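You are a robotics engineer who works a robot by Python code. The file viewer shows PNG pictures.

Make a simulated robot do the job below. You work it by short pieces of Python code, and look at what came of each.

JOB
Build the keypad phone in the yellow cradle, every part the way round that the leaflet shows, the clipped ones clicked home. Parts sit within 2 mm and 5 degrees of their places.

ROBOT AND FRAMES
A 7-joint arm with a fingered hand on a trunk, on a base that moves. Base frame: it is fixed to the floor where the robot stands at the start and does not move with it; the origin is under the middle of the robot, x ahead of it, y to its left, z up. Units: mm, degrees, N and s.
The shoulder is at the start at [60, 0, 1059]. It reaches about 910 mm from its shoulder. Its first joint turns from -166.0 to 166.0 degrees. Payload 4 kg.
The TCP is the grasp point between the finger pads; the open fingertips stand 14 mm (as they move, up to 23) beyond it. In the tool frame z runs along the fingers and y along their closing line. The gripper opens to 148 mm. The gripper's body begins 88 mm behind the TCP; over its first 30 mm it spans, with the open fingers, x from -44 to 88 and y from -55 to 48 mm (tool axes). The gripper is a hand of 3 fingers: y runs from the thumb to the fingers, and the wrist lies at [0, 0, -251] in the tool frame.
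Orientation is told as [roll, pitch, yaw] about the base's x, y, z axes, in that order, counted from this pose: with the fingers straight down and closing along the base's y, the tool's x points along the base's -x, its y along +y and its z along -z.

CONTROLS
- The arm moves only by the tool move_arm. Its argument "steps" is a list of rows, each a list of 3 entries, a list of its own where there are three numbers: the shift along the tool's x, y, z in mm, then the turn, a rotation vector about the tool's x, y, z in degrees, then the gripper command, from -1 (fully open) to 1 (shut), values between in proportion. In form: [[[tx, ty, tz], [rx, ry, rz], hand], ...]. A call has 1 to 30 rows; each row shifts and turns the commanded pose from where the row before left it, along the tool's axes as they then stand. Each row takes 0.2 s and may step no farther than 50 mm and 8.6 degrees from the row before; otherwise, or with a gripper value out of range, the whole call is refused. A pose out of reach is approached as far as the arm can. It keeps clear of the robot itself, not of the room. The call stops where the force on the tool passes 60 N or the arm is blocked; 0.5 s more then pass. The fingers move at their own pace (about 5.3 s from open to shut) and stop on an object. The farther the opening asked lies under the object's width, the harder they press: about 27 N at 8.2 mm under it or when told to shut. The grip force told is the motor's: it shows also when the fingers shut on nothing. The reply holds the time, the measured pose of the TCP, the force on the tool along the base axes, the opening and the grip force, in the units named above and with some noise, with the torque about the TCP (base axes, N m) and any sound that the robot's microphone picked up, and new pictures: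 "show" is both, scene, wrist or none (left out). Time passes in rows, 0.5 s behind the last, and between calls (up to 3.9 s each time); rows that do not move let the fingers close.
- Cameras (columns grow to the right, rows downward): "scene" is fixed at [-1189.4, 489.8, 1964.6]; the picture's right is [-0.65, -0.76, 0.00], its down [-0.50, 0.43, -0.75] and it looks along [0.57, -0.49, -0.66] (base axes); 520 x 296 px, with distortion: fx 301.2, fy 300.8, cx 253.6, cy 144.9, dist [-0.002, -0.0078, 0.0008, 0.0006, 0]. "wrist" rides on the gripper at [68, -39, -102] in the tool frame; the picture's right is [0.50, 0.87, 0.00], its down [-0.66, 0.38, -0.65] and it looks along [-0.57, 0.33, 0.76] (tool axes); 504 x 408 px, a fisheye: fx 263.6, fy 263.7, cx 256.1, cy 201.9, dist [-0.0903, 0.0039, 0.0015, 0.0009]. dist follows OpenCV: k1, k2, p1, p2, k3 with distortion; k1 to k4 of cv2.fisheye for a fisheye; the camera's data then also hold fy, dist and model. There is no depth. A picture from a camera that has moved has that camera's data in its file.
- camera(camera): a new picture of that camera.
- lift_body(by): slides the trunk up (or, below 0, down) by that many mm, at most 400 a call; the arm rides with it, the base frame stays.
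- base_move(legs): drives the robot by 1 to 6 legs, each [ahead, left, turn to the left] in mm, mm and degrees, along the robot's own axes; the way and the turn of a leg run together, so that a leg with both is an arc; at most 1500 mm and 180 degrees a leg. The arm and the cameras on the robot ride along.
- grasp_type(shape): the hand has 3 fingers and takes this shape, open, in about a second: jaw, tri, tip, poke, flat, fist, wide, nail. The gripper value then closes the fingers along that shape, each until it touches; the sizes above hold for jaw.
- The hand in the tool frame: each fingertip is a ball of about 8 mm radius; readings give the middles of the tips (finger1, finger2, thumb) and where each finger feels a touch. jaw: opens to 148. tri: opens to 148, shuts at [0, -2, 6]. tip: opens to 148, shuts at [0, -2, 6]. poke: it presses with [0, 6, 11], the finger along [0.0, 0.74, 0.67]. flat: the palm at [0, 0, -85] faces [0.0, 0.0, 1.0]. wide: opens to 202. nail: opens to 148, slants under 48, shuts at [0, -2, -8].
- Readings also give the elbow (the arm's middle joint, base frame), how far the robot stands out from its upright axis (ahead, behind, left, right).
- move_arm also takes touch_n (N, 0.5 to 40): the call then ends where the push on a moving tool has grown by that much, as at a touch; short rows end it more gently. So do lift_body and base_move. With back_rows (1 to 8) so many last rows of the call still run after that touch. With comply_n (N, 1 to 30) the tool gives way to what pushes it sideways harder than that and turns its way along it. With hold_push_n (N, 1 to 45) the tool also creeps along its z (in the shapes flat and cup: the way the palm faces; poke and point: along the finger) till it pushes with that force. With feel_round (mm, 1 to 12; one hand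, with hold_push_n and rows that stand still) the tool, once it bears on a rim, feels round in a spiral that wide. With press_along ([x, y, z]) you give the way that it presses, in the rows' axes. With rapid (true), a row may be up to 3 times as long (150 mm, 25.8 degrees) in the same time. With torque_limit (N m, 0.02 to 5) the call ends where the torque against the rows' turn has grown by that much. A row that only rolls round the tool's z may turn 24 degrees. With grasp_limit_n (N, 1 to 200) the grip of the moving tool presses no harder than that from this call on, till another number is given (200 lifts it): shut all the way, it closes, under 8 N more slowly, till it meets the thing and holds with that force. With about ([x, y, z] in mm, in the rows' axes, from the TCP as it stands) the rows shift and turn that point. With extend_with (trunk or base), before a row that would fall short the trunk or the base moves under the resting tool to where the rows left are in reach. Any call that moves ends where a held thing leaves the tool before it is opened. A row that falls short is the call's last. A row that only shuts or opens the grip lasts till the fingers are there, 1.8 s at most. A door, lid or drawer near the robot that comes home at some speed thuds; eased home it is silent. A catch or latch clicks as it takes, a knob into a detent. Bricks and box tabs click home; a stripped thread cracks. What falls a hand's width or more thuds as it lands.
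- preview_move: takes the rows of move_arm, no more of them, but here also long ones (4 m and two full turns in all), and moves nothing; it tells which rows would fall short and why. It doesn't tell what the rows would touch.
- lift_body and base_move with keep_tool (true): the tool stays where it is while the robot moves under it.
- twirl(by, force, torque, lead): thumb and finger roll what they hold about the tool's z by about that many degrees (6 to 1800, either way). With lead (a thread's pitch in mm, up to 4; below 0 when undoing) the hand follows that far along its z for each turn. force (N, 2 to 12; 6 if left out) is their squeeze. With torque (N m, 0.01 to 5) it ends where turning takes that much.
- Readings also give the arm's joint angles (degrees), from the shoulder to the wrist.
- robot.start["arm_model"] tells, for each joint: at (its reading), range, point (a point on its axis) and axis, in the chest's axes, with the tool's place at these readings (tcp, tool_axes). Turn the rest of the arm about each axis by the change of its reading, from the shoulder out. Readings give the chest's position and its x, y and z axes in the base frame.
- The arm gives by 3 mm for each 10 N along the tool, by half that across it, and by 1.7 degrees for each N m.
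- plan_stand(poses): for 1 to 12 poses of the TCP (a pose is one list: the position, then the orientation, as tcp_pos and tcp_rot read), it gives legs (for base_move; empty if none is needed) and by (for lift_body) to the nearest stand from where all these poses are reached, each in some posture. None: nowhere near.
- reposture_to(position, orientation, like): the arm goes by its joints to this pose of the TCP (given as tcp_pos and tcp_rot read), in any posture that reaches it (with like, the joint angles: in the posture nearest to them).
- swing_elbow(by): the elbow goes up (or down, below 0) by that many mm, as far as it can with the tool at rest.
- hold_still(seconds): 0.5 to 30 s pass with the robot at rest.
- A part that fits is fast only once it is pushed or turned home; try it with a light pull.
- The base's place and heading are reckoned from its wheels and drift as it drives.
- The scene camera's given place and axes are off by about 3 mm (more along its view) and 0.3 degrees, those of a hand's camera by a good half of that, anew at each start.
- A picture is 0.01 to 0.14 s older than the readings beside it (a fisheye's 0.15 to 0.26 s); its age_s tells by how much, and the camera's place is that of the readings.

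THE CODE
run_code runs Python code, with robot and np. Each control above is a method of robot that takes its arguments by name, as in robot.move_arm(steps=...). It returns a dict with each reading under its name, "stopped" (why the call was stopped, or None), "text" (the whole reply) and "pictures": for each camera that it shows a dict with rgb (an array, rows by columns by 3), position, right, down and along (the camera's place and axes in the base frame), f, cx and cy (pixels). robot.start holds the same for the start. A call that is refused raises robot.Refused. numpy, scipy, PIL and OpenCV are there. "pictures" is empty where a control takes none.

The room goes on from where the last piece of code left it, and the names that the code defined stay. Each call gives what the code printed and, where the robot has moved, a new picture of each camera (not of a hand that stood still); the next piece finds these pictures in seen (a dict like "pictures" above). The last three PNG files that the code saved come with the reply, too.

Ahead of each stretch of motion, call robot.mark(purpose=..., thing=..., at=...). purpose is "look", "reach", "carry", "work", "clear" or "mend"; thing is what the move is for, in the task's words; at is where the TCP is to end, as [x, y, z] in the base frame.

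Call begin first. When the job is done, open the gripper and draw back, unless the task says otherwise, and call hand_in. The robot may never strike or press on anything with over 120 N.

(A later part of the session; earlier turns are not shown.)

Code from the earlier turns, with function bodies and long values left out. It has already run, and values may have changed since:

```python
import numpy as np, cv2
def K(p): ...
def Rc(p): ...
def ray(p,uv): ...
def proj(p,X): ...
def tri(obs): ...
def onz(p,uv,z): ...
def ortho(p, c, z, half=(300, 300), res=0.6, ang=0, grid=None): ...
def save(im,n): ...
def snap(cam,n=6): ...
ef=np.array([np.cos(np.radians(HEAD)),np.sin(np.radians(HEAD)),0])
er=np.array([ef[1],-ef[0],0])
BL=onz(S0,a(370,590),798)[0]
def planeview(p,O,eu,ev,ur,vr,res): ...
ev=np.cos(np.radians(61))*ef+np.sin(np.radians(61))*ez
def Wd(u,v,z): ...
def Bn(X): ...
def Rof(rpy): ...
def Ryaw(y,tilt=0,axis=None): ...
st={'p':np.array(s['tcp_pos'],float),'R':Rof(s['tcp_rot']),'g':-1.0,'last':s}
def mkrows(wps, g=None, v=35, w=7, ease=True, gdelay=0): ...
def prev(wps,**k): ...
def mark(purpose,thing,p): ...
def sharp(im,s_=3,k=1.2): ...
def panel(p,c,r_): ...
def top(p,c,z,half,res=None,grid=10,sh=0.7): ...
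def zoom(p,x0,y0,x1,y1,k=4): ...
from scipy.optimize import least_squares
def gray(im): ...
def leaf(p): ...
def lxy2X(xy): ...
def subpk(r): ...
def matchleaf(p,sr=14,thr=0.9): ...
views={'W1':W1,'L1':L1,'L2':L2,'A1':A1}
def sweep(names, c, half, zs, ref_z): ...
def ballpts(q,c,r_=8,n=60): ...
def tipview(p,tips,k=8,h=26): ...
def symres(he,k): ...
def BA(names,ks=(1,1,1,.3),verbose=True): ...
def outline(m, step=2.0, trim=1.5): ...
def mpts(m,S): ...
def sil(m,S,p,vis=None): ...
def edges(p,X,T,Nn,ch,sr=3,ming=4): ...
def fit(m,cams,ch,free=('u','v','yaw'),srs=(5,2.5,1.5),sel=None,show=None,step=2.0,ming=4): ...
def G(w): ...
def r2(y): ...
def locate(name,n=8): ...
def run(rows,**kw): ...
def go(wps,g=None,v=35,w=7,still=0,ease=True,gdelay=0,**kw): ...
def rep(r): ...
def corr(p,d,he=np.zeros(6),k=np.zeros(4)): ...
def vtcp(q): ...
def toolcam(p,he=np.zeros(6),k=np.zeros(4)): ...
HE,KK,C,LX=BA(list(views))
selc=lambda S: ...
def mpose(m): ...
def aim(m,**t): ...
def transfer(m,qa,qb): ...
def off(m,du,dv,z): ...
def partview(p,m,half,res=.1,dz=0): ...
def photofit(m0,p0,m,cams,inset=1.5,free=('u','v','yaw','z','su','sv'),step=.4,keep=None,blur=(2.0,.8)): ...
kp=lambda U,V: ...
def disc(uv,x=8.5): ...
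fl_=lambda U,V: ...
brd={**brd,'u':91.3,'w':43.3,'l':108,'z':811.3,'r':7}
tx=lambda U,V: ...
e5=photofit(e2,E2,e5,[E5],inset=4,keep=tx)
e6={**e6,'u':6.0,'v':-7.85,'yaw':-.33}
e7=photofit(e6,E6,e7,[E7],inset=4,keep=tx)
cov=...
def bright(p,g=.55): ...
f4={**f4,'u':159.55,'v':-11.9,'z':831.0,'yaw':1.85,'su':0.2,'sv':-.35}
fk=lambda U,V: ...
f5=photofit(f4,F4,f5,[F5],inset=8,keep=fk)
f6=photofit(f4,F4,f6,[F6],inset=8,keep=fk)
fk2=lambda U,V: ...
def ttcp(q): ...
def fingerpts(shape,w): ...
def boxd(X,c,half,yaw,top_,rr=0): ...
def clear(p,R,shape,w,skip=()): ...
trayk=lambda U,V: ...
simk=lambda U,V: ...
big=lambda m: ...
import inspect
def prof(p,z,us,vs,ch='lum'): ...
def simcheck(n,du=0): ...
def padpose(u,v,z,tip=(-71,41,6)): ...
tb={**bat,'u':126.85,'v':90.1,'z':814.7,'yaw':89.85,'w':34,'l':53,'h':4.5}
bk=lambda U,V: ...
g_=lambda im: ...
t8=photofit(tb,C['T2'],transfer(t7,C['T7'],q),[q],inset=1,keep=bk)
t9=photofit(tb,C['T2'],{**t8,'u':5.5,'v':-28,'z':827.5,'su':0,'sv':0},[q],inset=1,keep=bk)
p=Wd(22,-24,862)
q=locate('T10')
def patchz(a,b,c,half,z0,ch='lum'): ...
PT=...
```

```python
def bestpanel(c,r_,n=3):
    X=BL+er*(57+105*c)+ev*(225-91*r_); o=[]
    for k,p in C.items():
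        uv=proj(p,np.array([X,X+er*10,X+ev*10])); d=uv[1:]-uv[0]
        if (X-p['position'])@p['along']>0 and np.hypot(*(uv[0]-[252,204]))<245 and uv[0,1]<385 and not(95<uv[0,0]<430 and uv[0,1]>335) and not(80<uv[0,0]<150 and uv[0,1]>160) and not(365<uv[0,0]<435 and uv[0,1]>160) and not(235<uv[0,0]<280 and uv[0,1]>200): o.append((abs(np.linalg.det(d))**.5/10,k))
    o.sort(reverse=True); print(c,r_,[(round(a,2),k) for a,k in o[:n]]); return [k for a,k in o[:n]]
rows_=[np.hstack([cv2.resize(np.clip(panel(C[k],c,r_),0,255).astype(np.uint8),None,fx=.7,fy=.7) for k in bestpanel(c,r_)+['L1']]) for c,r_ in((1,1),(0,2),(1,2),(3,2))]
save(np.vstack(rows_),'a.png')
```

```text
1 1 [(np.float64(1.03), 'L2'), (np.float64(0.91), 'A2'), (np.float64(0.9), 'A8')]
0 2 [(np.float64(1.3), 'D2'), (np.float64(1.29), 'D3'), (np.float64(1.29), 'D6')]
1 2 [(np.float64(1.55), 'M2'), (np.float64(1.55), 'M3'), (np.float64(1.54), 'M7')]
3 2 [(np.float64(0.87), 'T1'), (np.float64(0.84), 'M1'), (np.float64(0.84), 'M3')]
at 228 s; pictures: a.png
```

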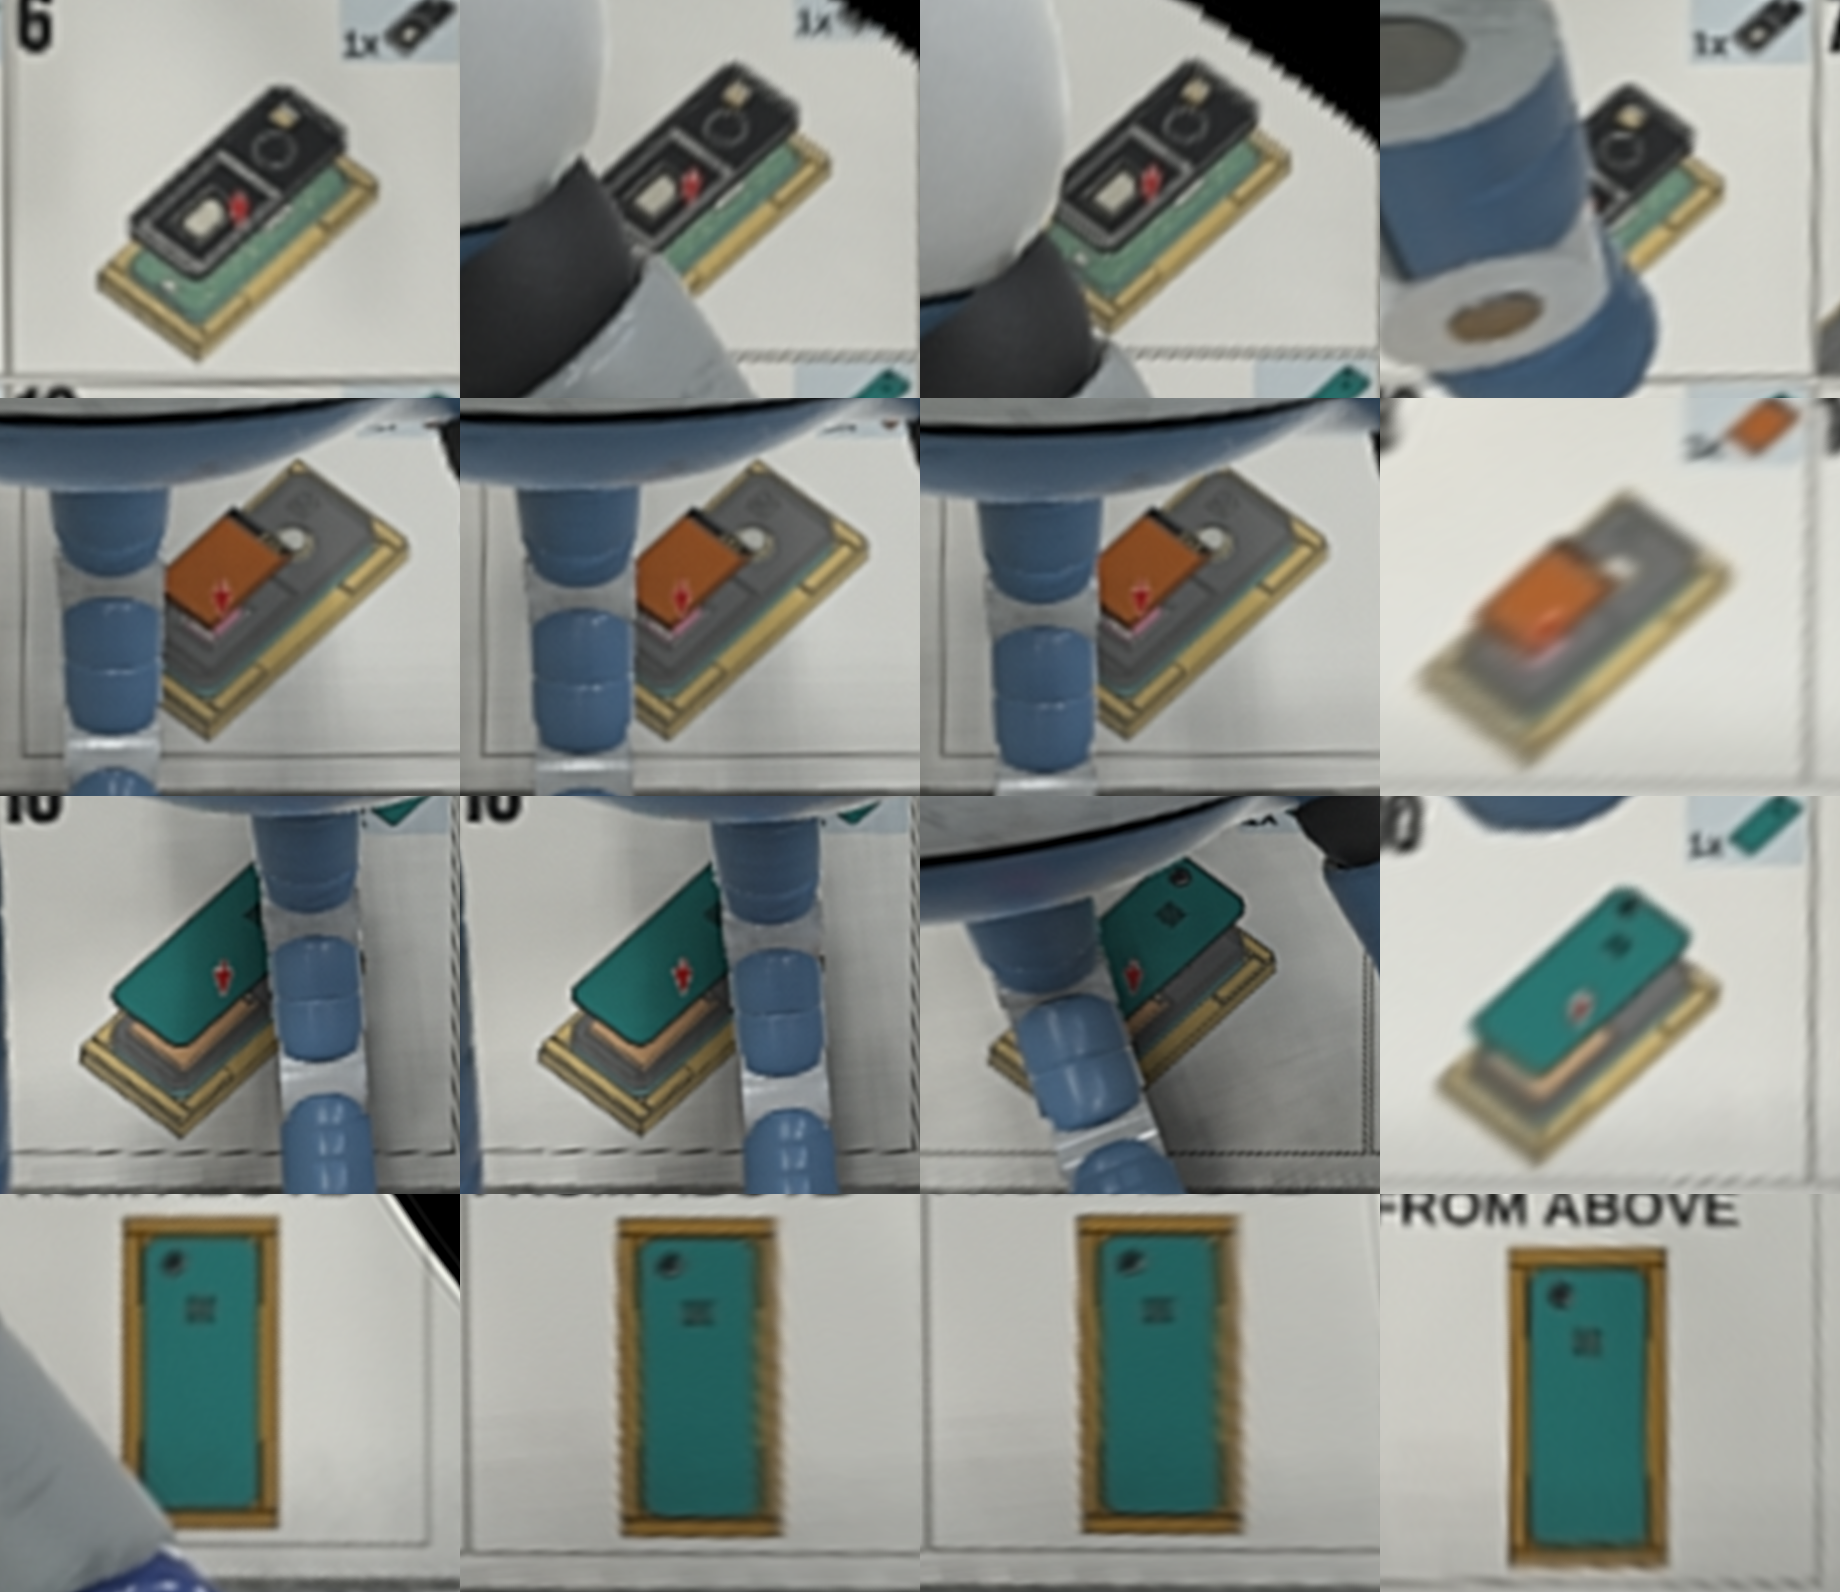

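```python
mark('work','battery',Wd(6,-27,842))
go([(Wd(6.6,-27,853),Ryaw(-30)),(Wd(6.6,-27,847.5),None)],g=G(12),v=6,w=4,still=1,grasp_limit_n=200)
r=go([(Wd(6.6,-27,839),None)],v=0.7,ease=False,touch_n=1.5,grasp_limit_n=200)
q=locate('T11'); print(vtcp(q))
z0=st['p'][2]
r=go([(Wd(6.6,-27.4,z0-5),None)],v=0.8,ease=False,still=2,grasp_limit_n=200)
q=locate('T12'); print(vtcp(q))
save(g_(np.hstack([top(C[n],(5,-28),828,(30,38),res=.08,grid=5) for n in('T11','T12')])),'a.png')
```

```text
t 230.0 | tcp [  6.23 -26.24 848.1 ] rot [ -0.3  -0.2 -30.2] F [ 0.67  0.66 -0.1 ] w 13.7 gf 0.0
    wrist_torque: [0.02, -0.03, -0.01]
    fingertips: [[10.2, 5.4, 4.8], [-10.1, 5.6, 4.2], [-0.2, -12.6, 4.9]]
    cmd [  6.6 -27.  847.5]
t 232.4 | tcp [  5.73 -25.3  843.7 ] rot [ -0.3  -0.2 -30.2] F [0.05 0.19 0.5 ] w 12.6 gf 0.0
    wrist_torque: [0.01, 0.01, 0.02]
    fingertips: [[12.3, 7.4, 6.0], [-11.0, 6.7, 5.5], [0.0, -13.1, 6.4]]
    heard: snap
    stopped in row 10: the force on the tool changed by as much as was asked; the commanded pose now lies on the row's line, as far along as the tool got
    cmd [  6.6 -27.  843.7]
T11 n 11 d [-0.43  0.19 -0.05 -0.03  0.04  0.09] err 0.1
(array([  5.77, -27.04, 843.47]), array([ -0.33,  -0.1 , -30.15]))
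t 234.6 | tcp [  5.52 -25.76 843.3 ] rot [  0.   -0.3 -30.2] F [-0.02 -0.1  11.1 ] w 10.2 gf 0.0
    mean force: [-0.27, 0.68, 10.58]
    wrist_torque: [0.01, 0.06, 0.05]
    fingertips: [[12.3, 7.4, 6.0], [-12.9, 6.4, 6.0], [0.3, -12.6, 5.7]]
    touch: [[11.2, 5.9, 15.6], [-10.0, 6.9, 14.8], [0.1, -15.0, 15.2]]
    cmd [  6.6 -27.4 838.7]
T12 n 11 d [-0.61  0.37  0.83  0.06 -0.11  0.12] err 0.15
(array([  5.44, -27.13, 842.43]), array([  0.11,  -0.27, -30.11]))
at 235 s; pictures: scene, wrist, a.png
```

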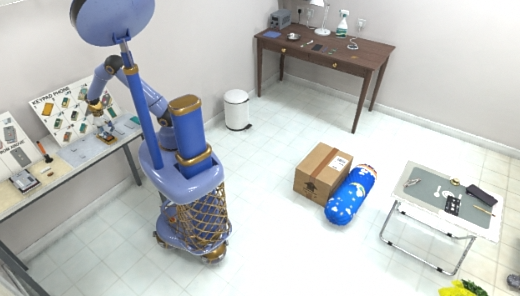

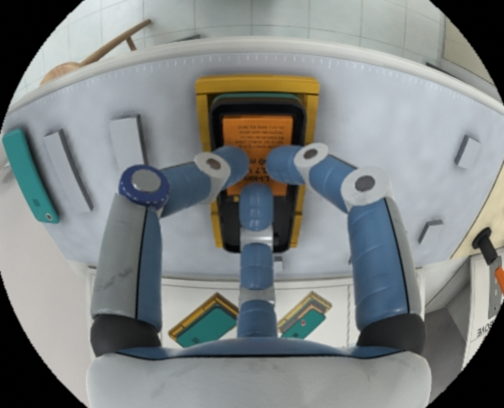

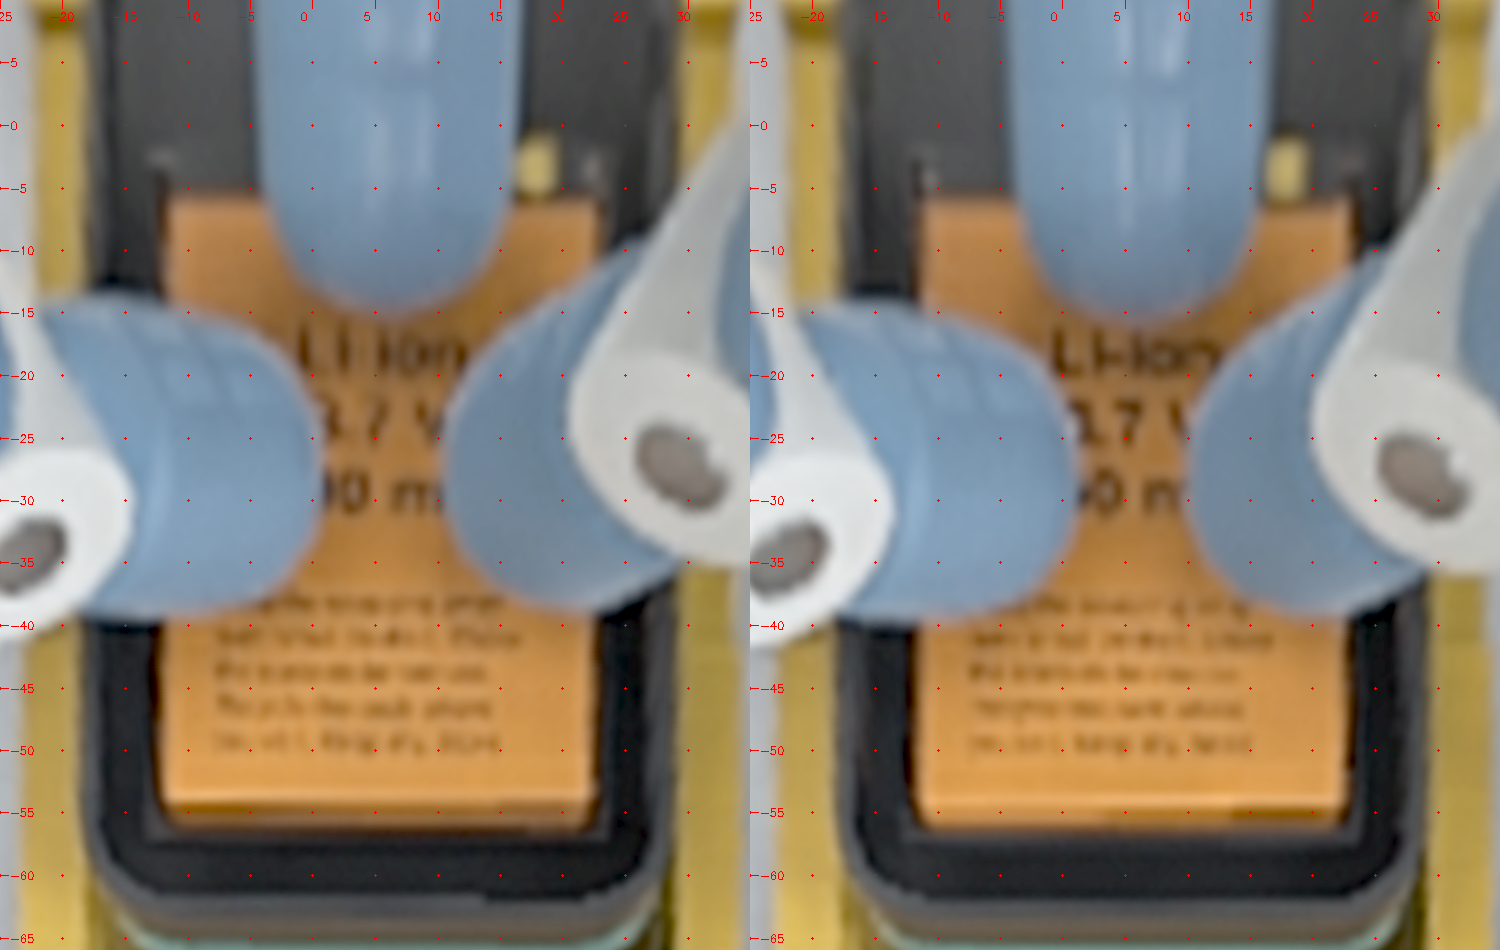

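```python
print(cov,brd,e5,e6,e7,f4,f5,f6,sep='\n')
best=sorted(C,key=lambda n:np.linalg.norm(Bn(C[n]['position'])-[226,-14,815]))
print([(n,Bn(C[n]['position']).round(0).tolist()) for n in best[:16]])
ims=[top(C[n],(226,-14),813,(40,70),res=.17,grid=10) for n in ('F1','F2','E2','M18','T1','T12','T10','E1')]
save(np.vstack([np.hstack(ims[i:i+4]) for i in(0,4)]),'a.png')
for n in('E2','E3','E4','E5','E6','F2','F3','F4','F5','F6'): print(n,vtcp(C[n]),views[n]['tips'].tolist())
```

```text
{'u': 229.62142054689812, 'v': -12.47505080674226, 'yaw': -0.28845310229254834, 'w': 54.430564962849274, 'l': 118.2620280711136, 'r': 12.923448860419038, 'z': 807.6730344353291, 'h': 2}
{'u': 91.3, 'v': -12.372738013633509, 'yaw': -3.040951212355246, 'w': 43.3, 'l': 108, 'r': 7, 'z': 811.3, 'h': 1}
{'u': 87.66082401434949, 'v': -12.66154578969501, 'yaw': -3.191214381397761, 'w': 44.169169996288524, 'l': 107.96384453267436, 'r': 7.3471745196891245, 'z': 819.519900927902, 'h': 1, 'su': 7.622527214366232, 'sv': -0.22754270681251493}
{'u': 6.0, 'v': -7.85, 'yaw': -0.33, 'w': 44.169169996288524, 'l': 107.96384453267436, 'r': 7.3471745196891245, 'z': 833.1347434376077, 'h': 1, 'su': 0.7987525774027763, 'sv': -0.2698459593079122}
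{'u': 6.528453660040028, 'v': -7.909687247254954, 'yaw': -0.49943111550555824, 'w': 44.169169996288524, 'l': 107.96384453267436, 'r': 7.3471745196891245, 'z': 824.5930278811287, 'h': 1, 'su': 0.8221256729755453, 'sv': -0.31842126251175895}
{'u': 159.55, 'v': -11.9, 'yaw': 1.85, 'w': 48.16683533815584, 'l': 112.57122113596515, 'r': 8.157282187119694, 'z': 831.0, 'h': 10.1863800015425, 'su': 0.2, 'sv': -0.35}
{'u': 4.387863593709083, 'v': -7.760732837273127, 'yaw': -0.15997335441787, 'w': 48.16683533815584, 'l': 112.57122113596515, 'r': 8.157282187119694, 'z': 840.4644831006382, 'h': 10.1863800015425, 'su': -0.1960047133542724, 'sv': 0.19072407463597157}
{'u': 5.661743687793792, 'v': -7.1123396201788776, 'yaw': -0.04417997963278035, 'w': 48.16683533815584, 'l': 112.57122113596515, 'r': 8.157282187119694, 'z': 829.3520865246207, 'h': 10.1863800015425, 'su': 0.10301742720563573, 'sv': -0.31285212100366006}
[('F2', [190.0, -77.0, 922.0]), ('F3', [190.0, -77.0, 922.0]), ('T3', [193.0, 60.0, 923.0]), ('T4', [193.0, 60.0, 923.0]), ('F4', [190.0, -76.0, 937.0]), ('T5', [193.0, 59.0, 935.0]), ('F1', [191.0, -77.0, 943.0]), ('T2', [194.0, 62.0, 938.0]), ('E4', [117.0, -80.0, 920.0]), ('E3', [117.0, -80.0, 921.0]), ('E2', [116.0, -80.0, 922.0]), ('S4', [112.0, 69.0, 905.0]), ('S6', [112.0, 73.0, 905.0]), ('S5', [112.0, 73.0, 905.0]), ('S3', [111.0, 69.0, 914.0]), ('E5', [116.0, -80.0, 932.0])]
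E2 (array([ 81.5 , -12.21, 818.59]), array([-0.03,  0.02, -3.19])) [[39.0, 22.7, 6.6], [-39.4, 22.5, 4.4], [-0.3, -45.7, 5.8]]
E3 (array([ 81.63, -12.45, 817.94]), array([-0.04,  0.05, -3.2 ])) [[30.4, 19.0, 4.6], [-31.0, 19.2, 5.1], [0.3, -37.9, 5.3]]
E4 (array([ 81.59, -12.17, 817.22]), array([ 0.01, -0.11, -3.17])) [[30.4, 19.0, 4.6], [-31.0, 19.2, 5.1], [0.3, -37.9, 5.3]]
E5 (array([ 81.32, -12.23, 828.75]), array([-0.04, -0.06, -3.18])) [[30.1, 17.6, 5.3], [-28.4, 17.9, 5.1], [-0.1, -34.8, 6.0]]
E6 (array([  0.2 ,  -7.3 , 842.88]), array([ 6.22,  0.21, -0.2 ])) [[30.1, 17.6, 5.3], [-28.4, 17.9, 5.1], [-0.1, -34.8, 6.0]]
F2 (array([149.88, -12.62, 818.98]), array([-0.22,  0.11,  1.76])) [[38.5, 21.9, 5.8], [-38.6, 20.9, 6.7], [-0.2, -44.1, 5.7]]
F3 (array([149.87, -12.55, 819.02]), array([-0.22,  0.09,  1.76])) [[30.8, 18.7, 5.1], [-31.1, 18.5, 5.1], [0.6, -39.6, 5.9]]
F4 (array([149.74, -12.17, 833.28]), array([-0.21,  0.12,  1.82])) [[29.7, 19.1, 5.1], [-30.6, 18.8, 4.5], [0.6, -39.6, 5.9]]
F5 (array([ -6.01,  -7.68, 843.12]), array([ 0.32, -0.34, -0.27])) [[30.2, 19.3, 6.4], [-30.6, 18.8, 4.5], [0.3, -41.5, 6.0]]
F6 (array([ -4.77,  -7.01, 831.94]), array([ 0.07,  0.09, -0.22])) [[30.2, 19.3, 6.4], [-30.6, 18.8, 4.5], [0.3, -41.5, 6.0]]
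at 235 s; pictures: a.png
```

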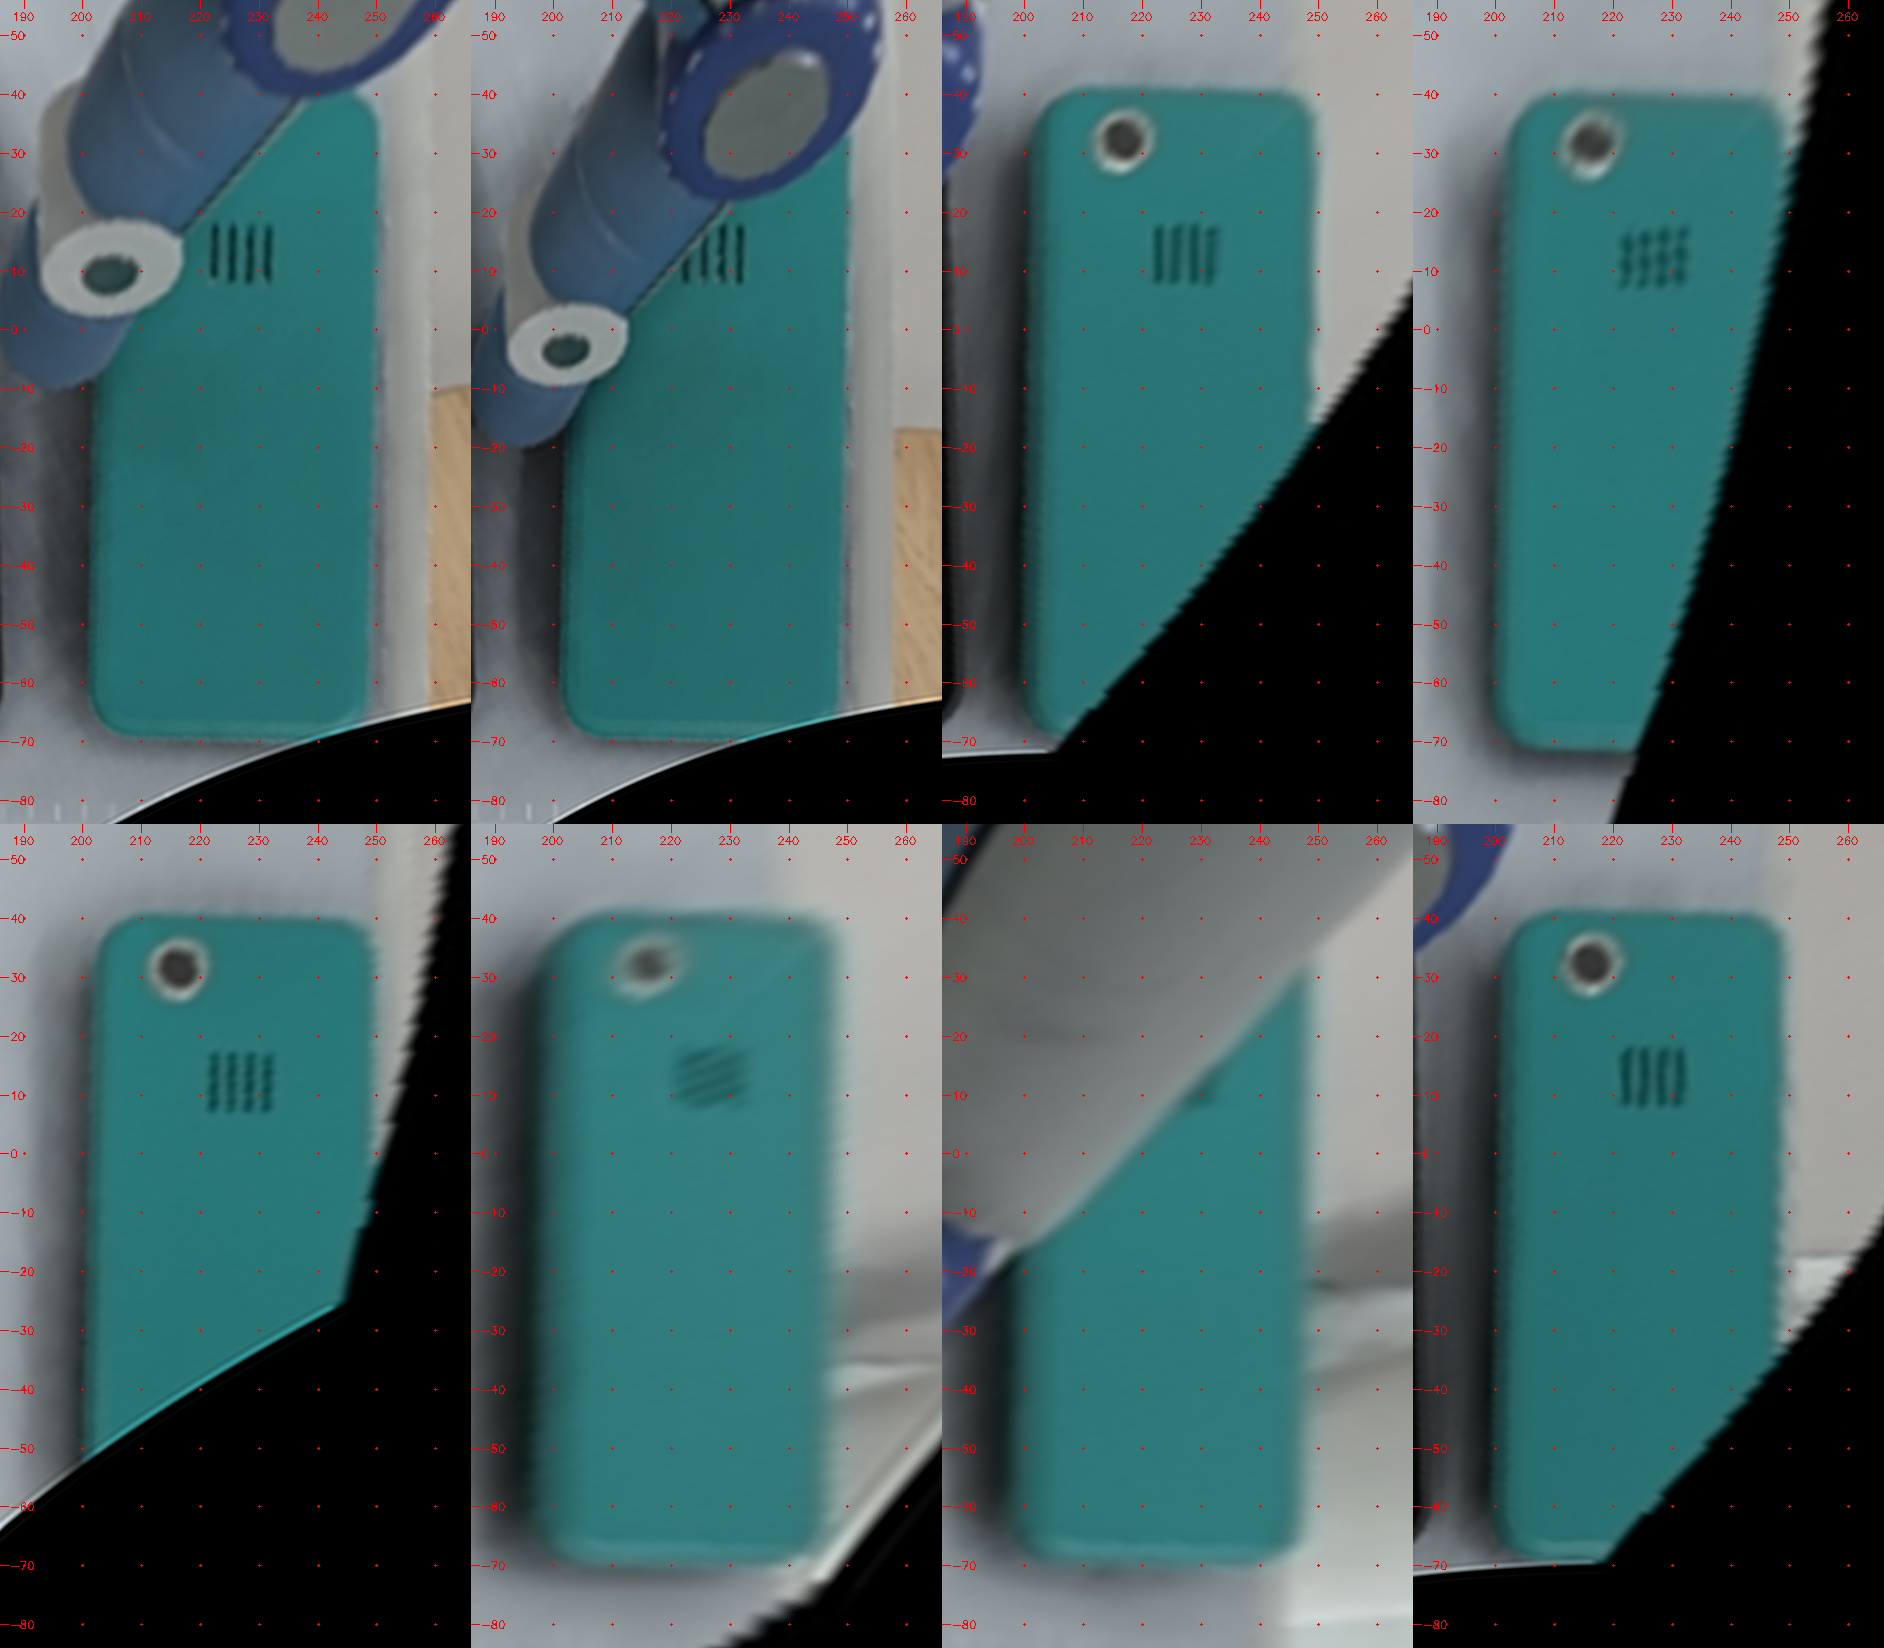

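```python
mark('clear','battery',Wd(12,-24,862))
go([(Wd(6.6,-27.4,849),None),(Wd(14,-23,862),Ryaw(-26))],g=G(74),gdelay=2,v=8,w=4,still=2,grasp_limit_n=200)
q=locate('T13'); print(vtcp(q),Bn(q['position']))
t13=photofit(tb,C['T2'],t9,[q],inset=1,keep=bk)
save(g_(top(q,(5,-8),828,(36,66),grid=5)),'a.png')
```

```text
t 236.1 | tcp [ 13.95 -21.38 862.2 ] rot [ -0.2   0.  -26.1] F [-0.58  0.14  0.2 ] w 73.1 gf 0.0
    mean force: [-0.27, -0.07, 0.11]
    wrist_torque: [-0.05, -0.02, 0.0]
    fingertips: [[38.7, 21.4, 5.5], [-39.1, 21.4, 6.1], [-0.8, -44.7, 6.3]]
    cmd [ 14. -23. 862.]
T13 n 22 d [-0.28  0.17 -0.17 -0.01  0.05  0.02] err 0.09
(array([ 13.24, -22.74, 862.2 ]), array([ -0.17,  -0.08, -25.99])) [ 19.01 -98.6  965.3 ]
photo u=5.70 v=-27.54 yaw=-0.59 z=827.74 su=1.05 sv=0.37 rms 0.27
at 236 s; pictures: scene, wrist, a.png
```

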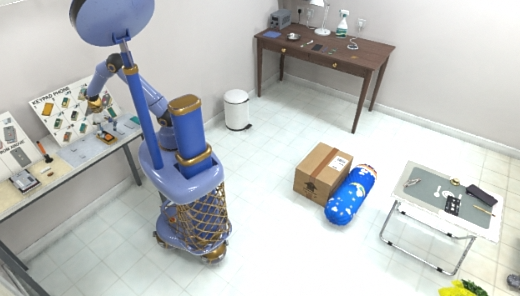

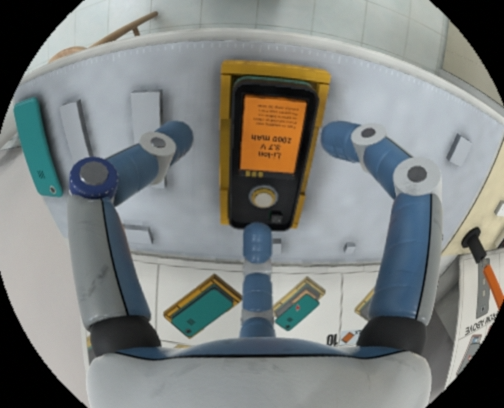

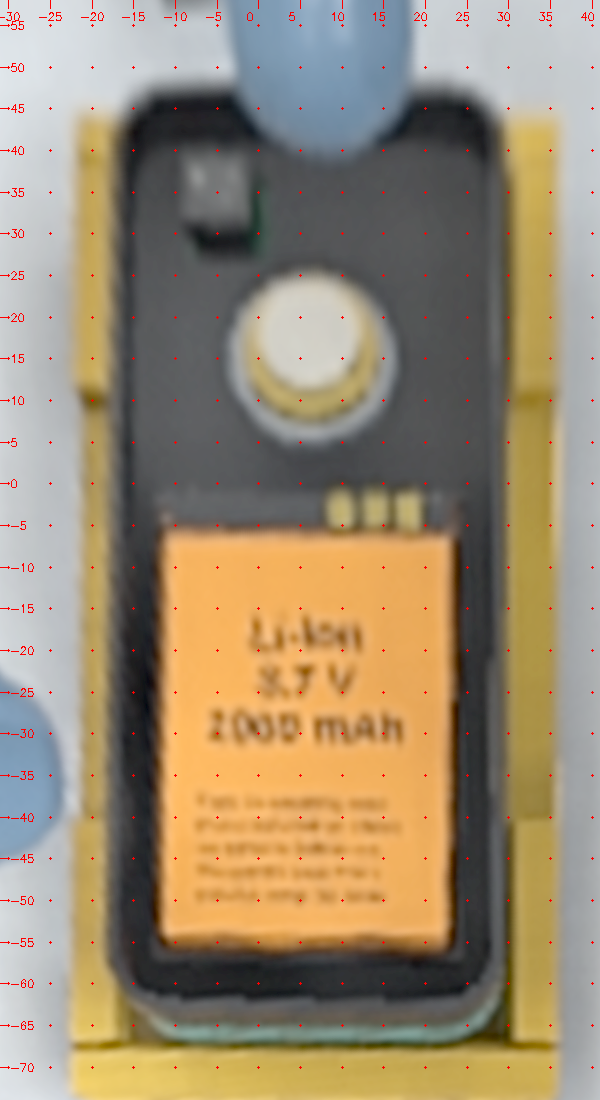

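```python
mark('reach','back cover',Wd(215.5,-13.8,818))
wps=[(Wd(195,-15,853),Ryaw(-3)),(Wd(215.5,-13.8,834),Ryaw(-1.2))]
rows,_,_=mkrows(wps,v=34,w=5); pv=robot.preview_move(steps=rows)['text']; print(pv)
if pv.startswith('every'):
    go(wps,v=34,w=5,still=2,grasp_limit_n=200)
    q=locate('V1'); print(vtcp(q),ttcp(q),Bn(q['position']))
    save(top(q,(222,-14),811.5,(55,70),grid=10),'a.png')
```

```text
every row is in reach
fingertips at the last pose, as now bent (base frame): [[452.0, 58.0, 828.0], [528.0, 74.0, 828.0], [504.0, 0.0, 829.0]]
t 238.2 | tcp [215.42 -13.73 834.3 ] rot [-0.2 -0.1 -1.3] F [-0.17 -0.27 -0.7 ] w 72.9 gf 0.0
    mean force: [0.46, 0.08, -0.68]
    wrist_torque: [-0.01, 0.01, 0.03]
    fingertips: [[38.7, 21.4, 5.5], [-39.6, 22.3, 6.2], [-0.8, -44.7, 6.3]]
    cmd [215.5 -13.8 834. ]
V1 n 7 d [ 0.45 -0.17  0.06 -0.03 -0.06 -0.1 ] err 0.08
(array([215.85, -13.14, 834.42]), array([-0.2 , -0.16, -1.41])) [215.8  -12.31 834.42] [252.59 -79.86 937.45]
at 238 s; pictures: scene, wrist, a.png
```

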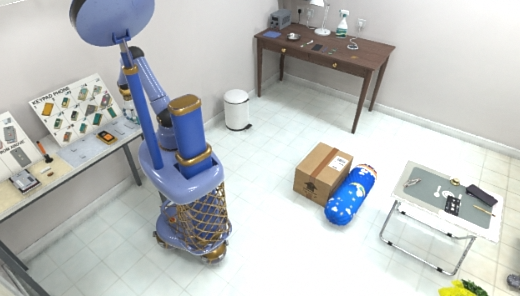

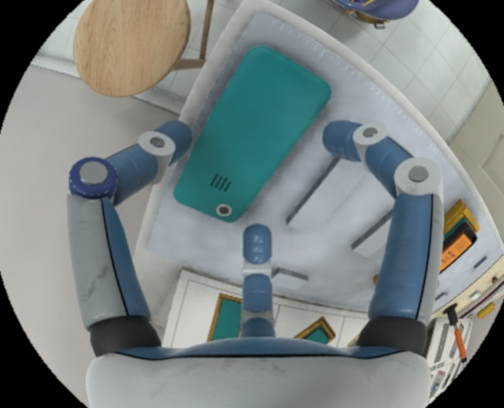

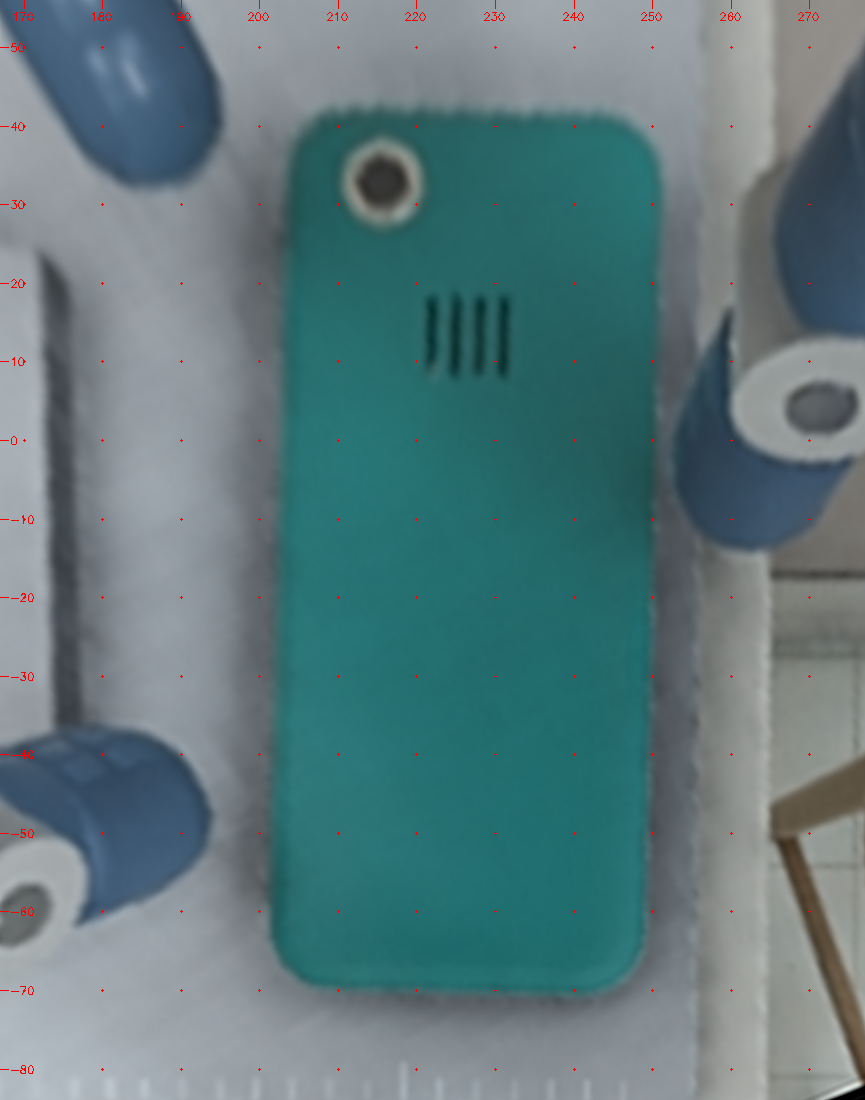

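```python
cv0={'u':226.3,'v':-14.3,'yaw':-1.3,'w':47.5,'l':112,'r':8,'z':811.5,'h':1.0}
v1=fit(cv0,[C['V1']],'teal',free=('u','v','yaw','w','l','r'),srs=(3,1.5),show='a.png')
v1b=fit({**v1,'w':47.5,'l':112},[C['V1']],'teal',free=('u','v','yaw','z','su','sv'),srs=(3,1.5))
v1c=fit(v1,[C[n] for n in('V1','T13','T12')],'teal',free=('u','v','yaw','w','l','r','z','h'),srs=(3,1.5),show='b.png')
for n in('F1','E1','E2','T1','M18'):
    print(n,'grille',patchz('V1',n,(226.8,12.3),(8,8),813)); 
    if n!='F1': print(n,'lens',patchz('V1',n,(216,31.5),(7,7),813))
save(np.hstack([g_(zoom(C['V1'],235,35,345,125,8)),g_(zoom(C['T13'],5,90,95,180,8))]),'c.png')
```

```text
u=226.26(0.04) v=-14.26(0.06) yaw=-1.28(0.07) w=47.51(0.07) l=111.66(0.14) r=8.27(0.26) n 168 med 0.08
u=226.27(0.04) v=-14.11(0.06) yaw=-1.21(0.08) z=811.54(0.20) su=0.09(0.40) sv=-0.40(0.20) n 166 med 0.07
u=226.25(0.04) v=-14.12(0.08) yaw=-1.24(0.07) w=47.54(0.09) l=111.84(0.18) r=8.50(0.37) z=811.47(0.10) h=0.94(0.18) n 475 med 0.15
F1 grille z 813.20 resid [0.06 0.63] rms 0.30 k [ 0.49 -0.05]
E1 grille z 812.95 resid [0.01 0.7 ] rms 0.43 k [ 1.09 -0.01]
E1 lens z 813.13 resid [0.01 0.83] rms 0.49 k [ 1.09 -0.01]
E2 grille z 813.40 resid [-0.04  0.43] rms 0.48 k [1.22 0.11]
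E2 lens z 813.56 resid [-0.07  0.65] rms 0.48 k [1.21 0.13]
T1 grille z 813.09 resid [-0.02 -0.3 ] rms 0.37 k [ 0.78 -0.05]
T1 lens z 813.20 resid [-0.   -0.03] rms 0.41 k [ 0.79 -0.07]
M18 grille z 813.02 resid [ 0.05 -0.1 ] rms 0.53 k [0.95 0.46]
M18 lens z 813.12 resid [-0.02  0.05] rms 0.58 k [0.95 0.46]
at 238 s; pictures: a.png, b.png, c.png
```

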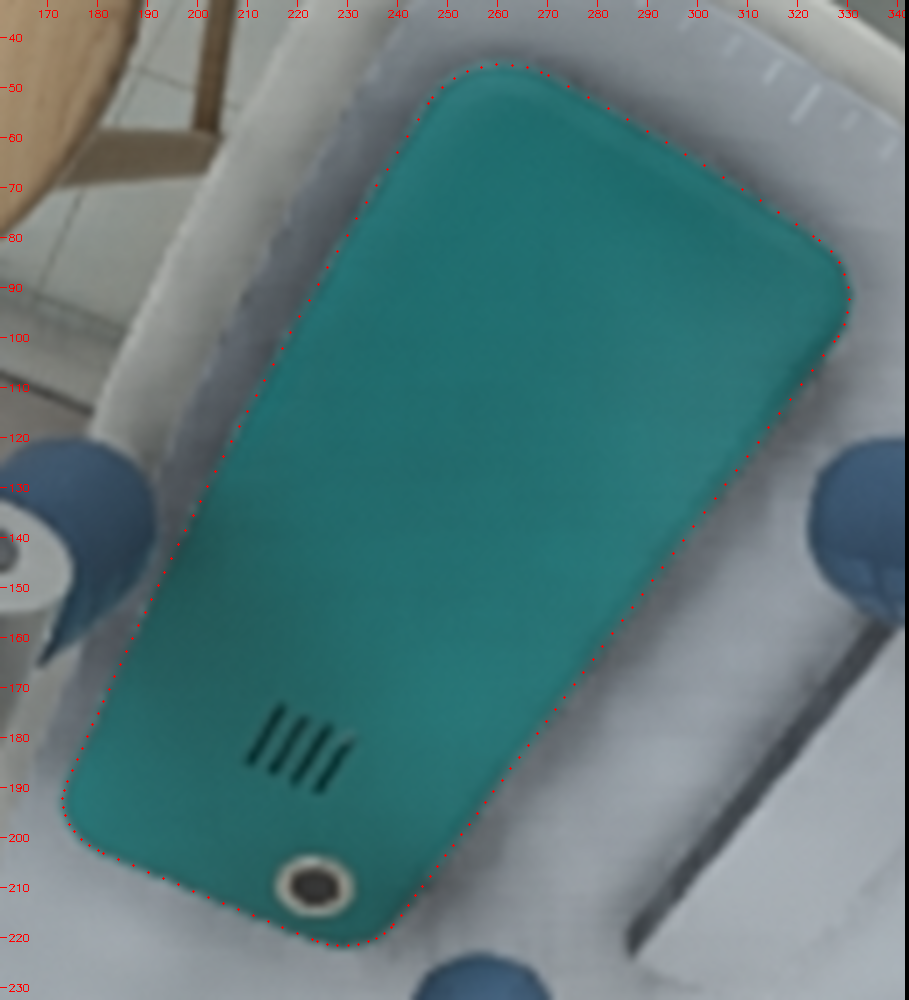

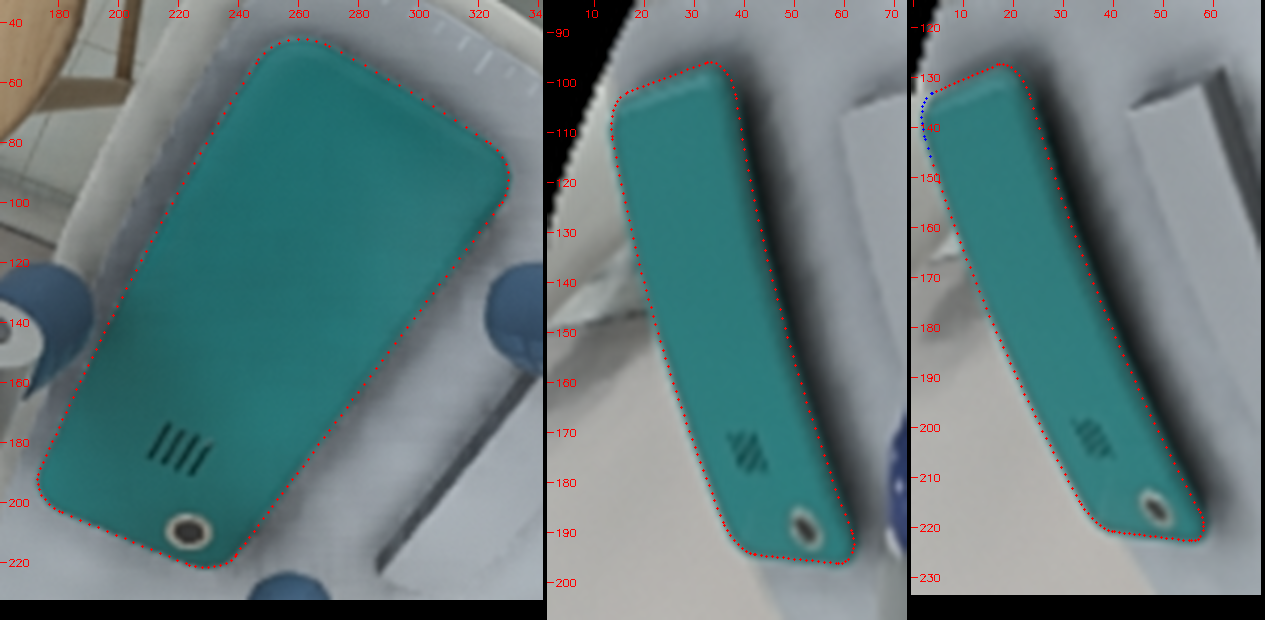

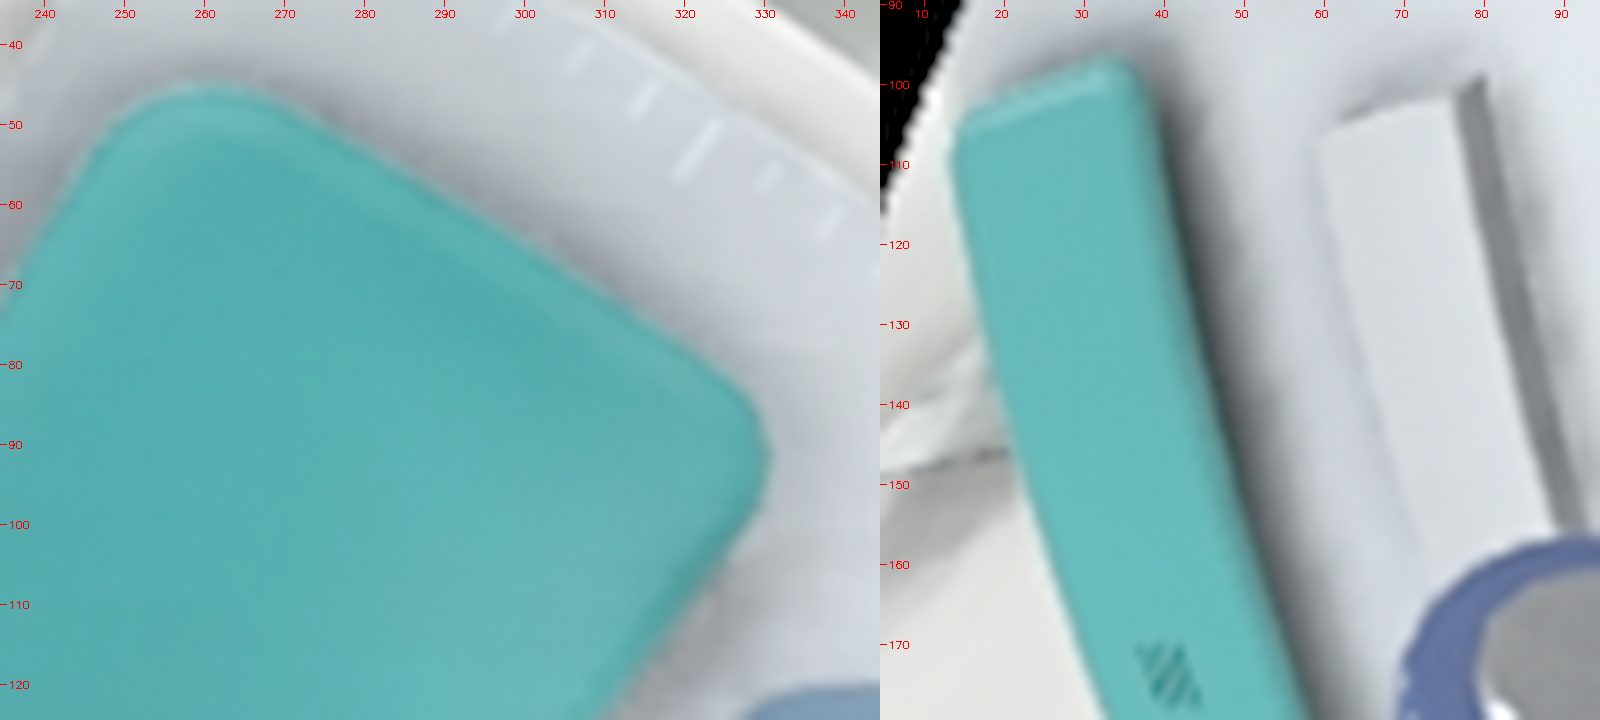

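```python
R=Ryaw(-1.1,0.9,ef)
go([(Wd(215.55,-15.3,821),R)],v=5,grasp_limit_n=3)
r=go([(Wd(215.55,-15.3,816),None)],v=0.6,ease=False,touch_n=1.5,grasp_limit_n=3)
q=locate('V2'); print(vtcp(q),ttcp(q))
selv=lambda S:~((S[:,0]>15)&(abs(S[:,1]-8)<20))&~((S[:,0]<-15)&((abs(S[:,1]-37)<12)|(abs(S[:,1]+33)<12)))
v2=fit(v1b,[q],'teal',free=('u','v','yaw','z','su','sv'),srs=(3,1.5),sel=selv)
save(top(q,(222,-14),811.5,(55,70),grid=10),'a.png')
```

```text
t 239.4 | tcp [215.44 -15.37 821.2 ] rot [ 0.5 -0.1 -1.3] F [ 0.57 -0.65 -0.4 ] w 72.9 gf 0.0
    wrist_torque: [0.0, -0.05, 0.0]
    fingertips: [[38.7, 21.4, 5.5], [-39.6, 22.3, 6.2], [-0.8, -44.7, 6.3]]
    cmd [215.55 -15.3  821.  ]
t 241.4 | tcp [215.85 -14.96 817.3 ] rot [ 0.5 -0.1 -1.3] F [ 0.57 -1.06  0.8 ] w 73.0 gf 0.1
    wrist_torque: [0.01, -0.01, 0.02]
    fingertips: [[38.7, 21.4, 5.5], [-39.6, 22.3, 6.2], [-0.8, -44.7, 6.3]]
    touch: [[40.8, 19.7, 15.1], -, -]
    stopped in row 8: the force on the tool changed by as much as was asked; the commanded pose now lies on the row's line, as far along as the tool got
    cmd [215.55 -15.3  817.3 ]
V2 n 4 d [ 0.48  0.25  0.19  0.03 -0.07 -0.09] err 0.1
(array([215.82, -14.3 , 817.93]), array([ 0.56, -0.17, -1.38])) [215.77 -13.47 817.94]
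u=226.48(0.04) v=-14.20(0.06) yaw=-1.17(0.07) z=811.60(0.17) su=0.12(0.35) sv=-0.29(0.16) n 166 med 0.07
at 241 s; pictures: scene, wrist, a.png
```

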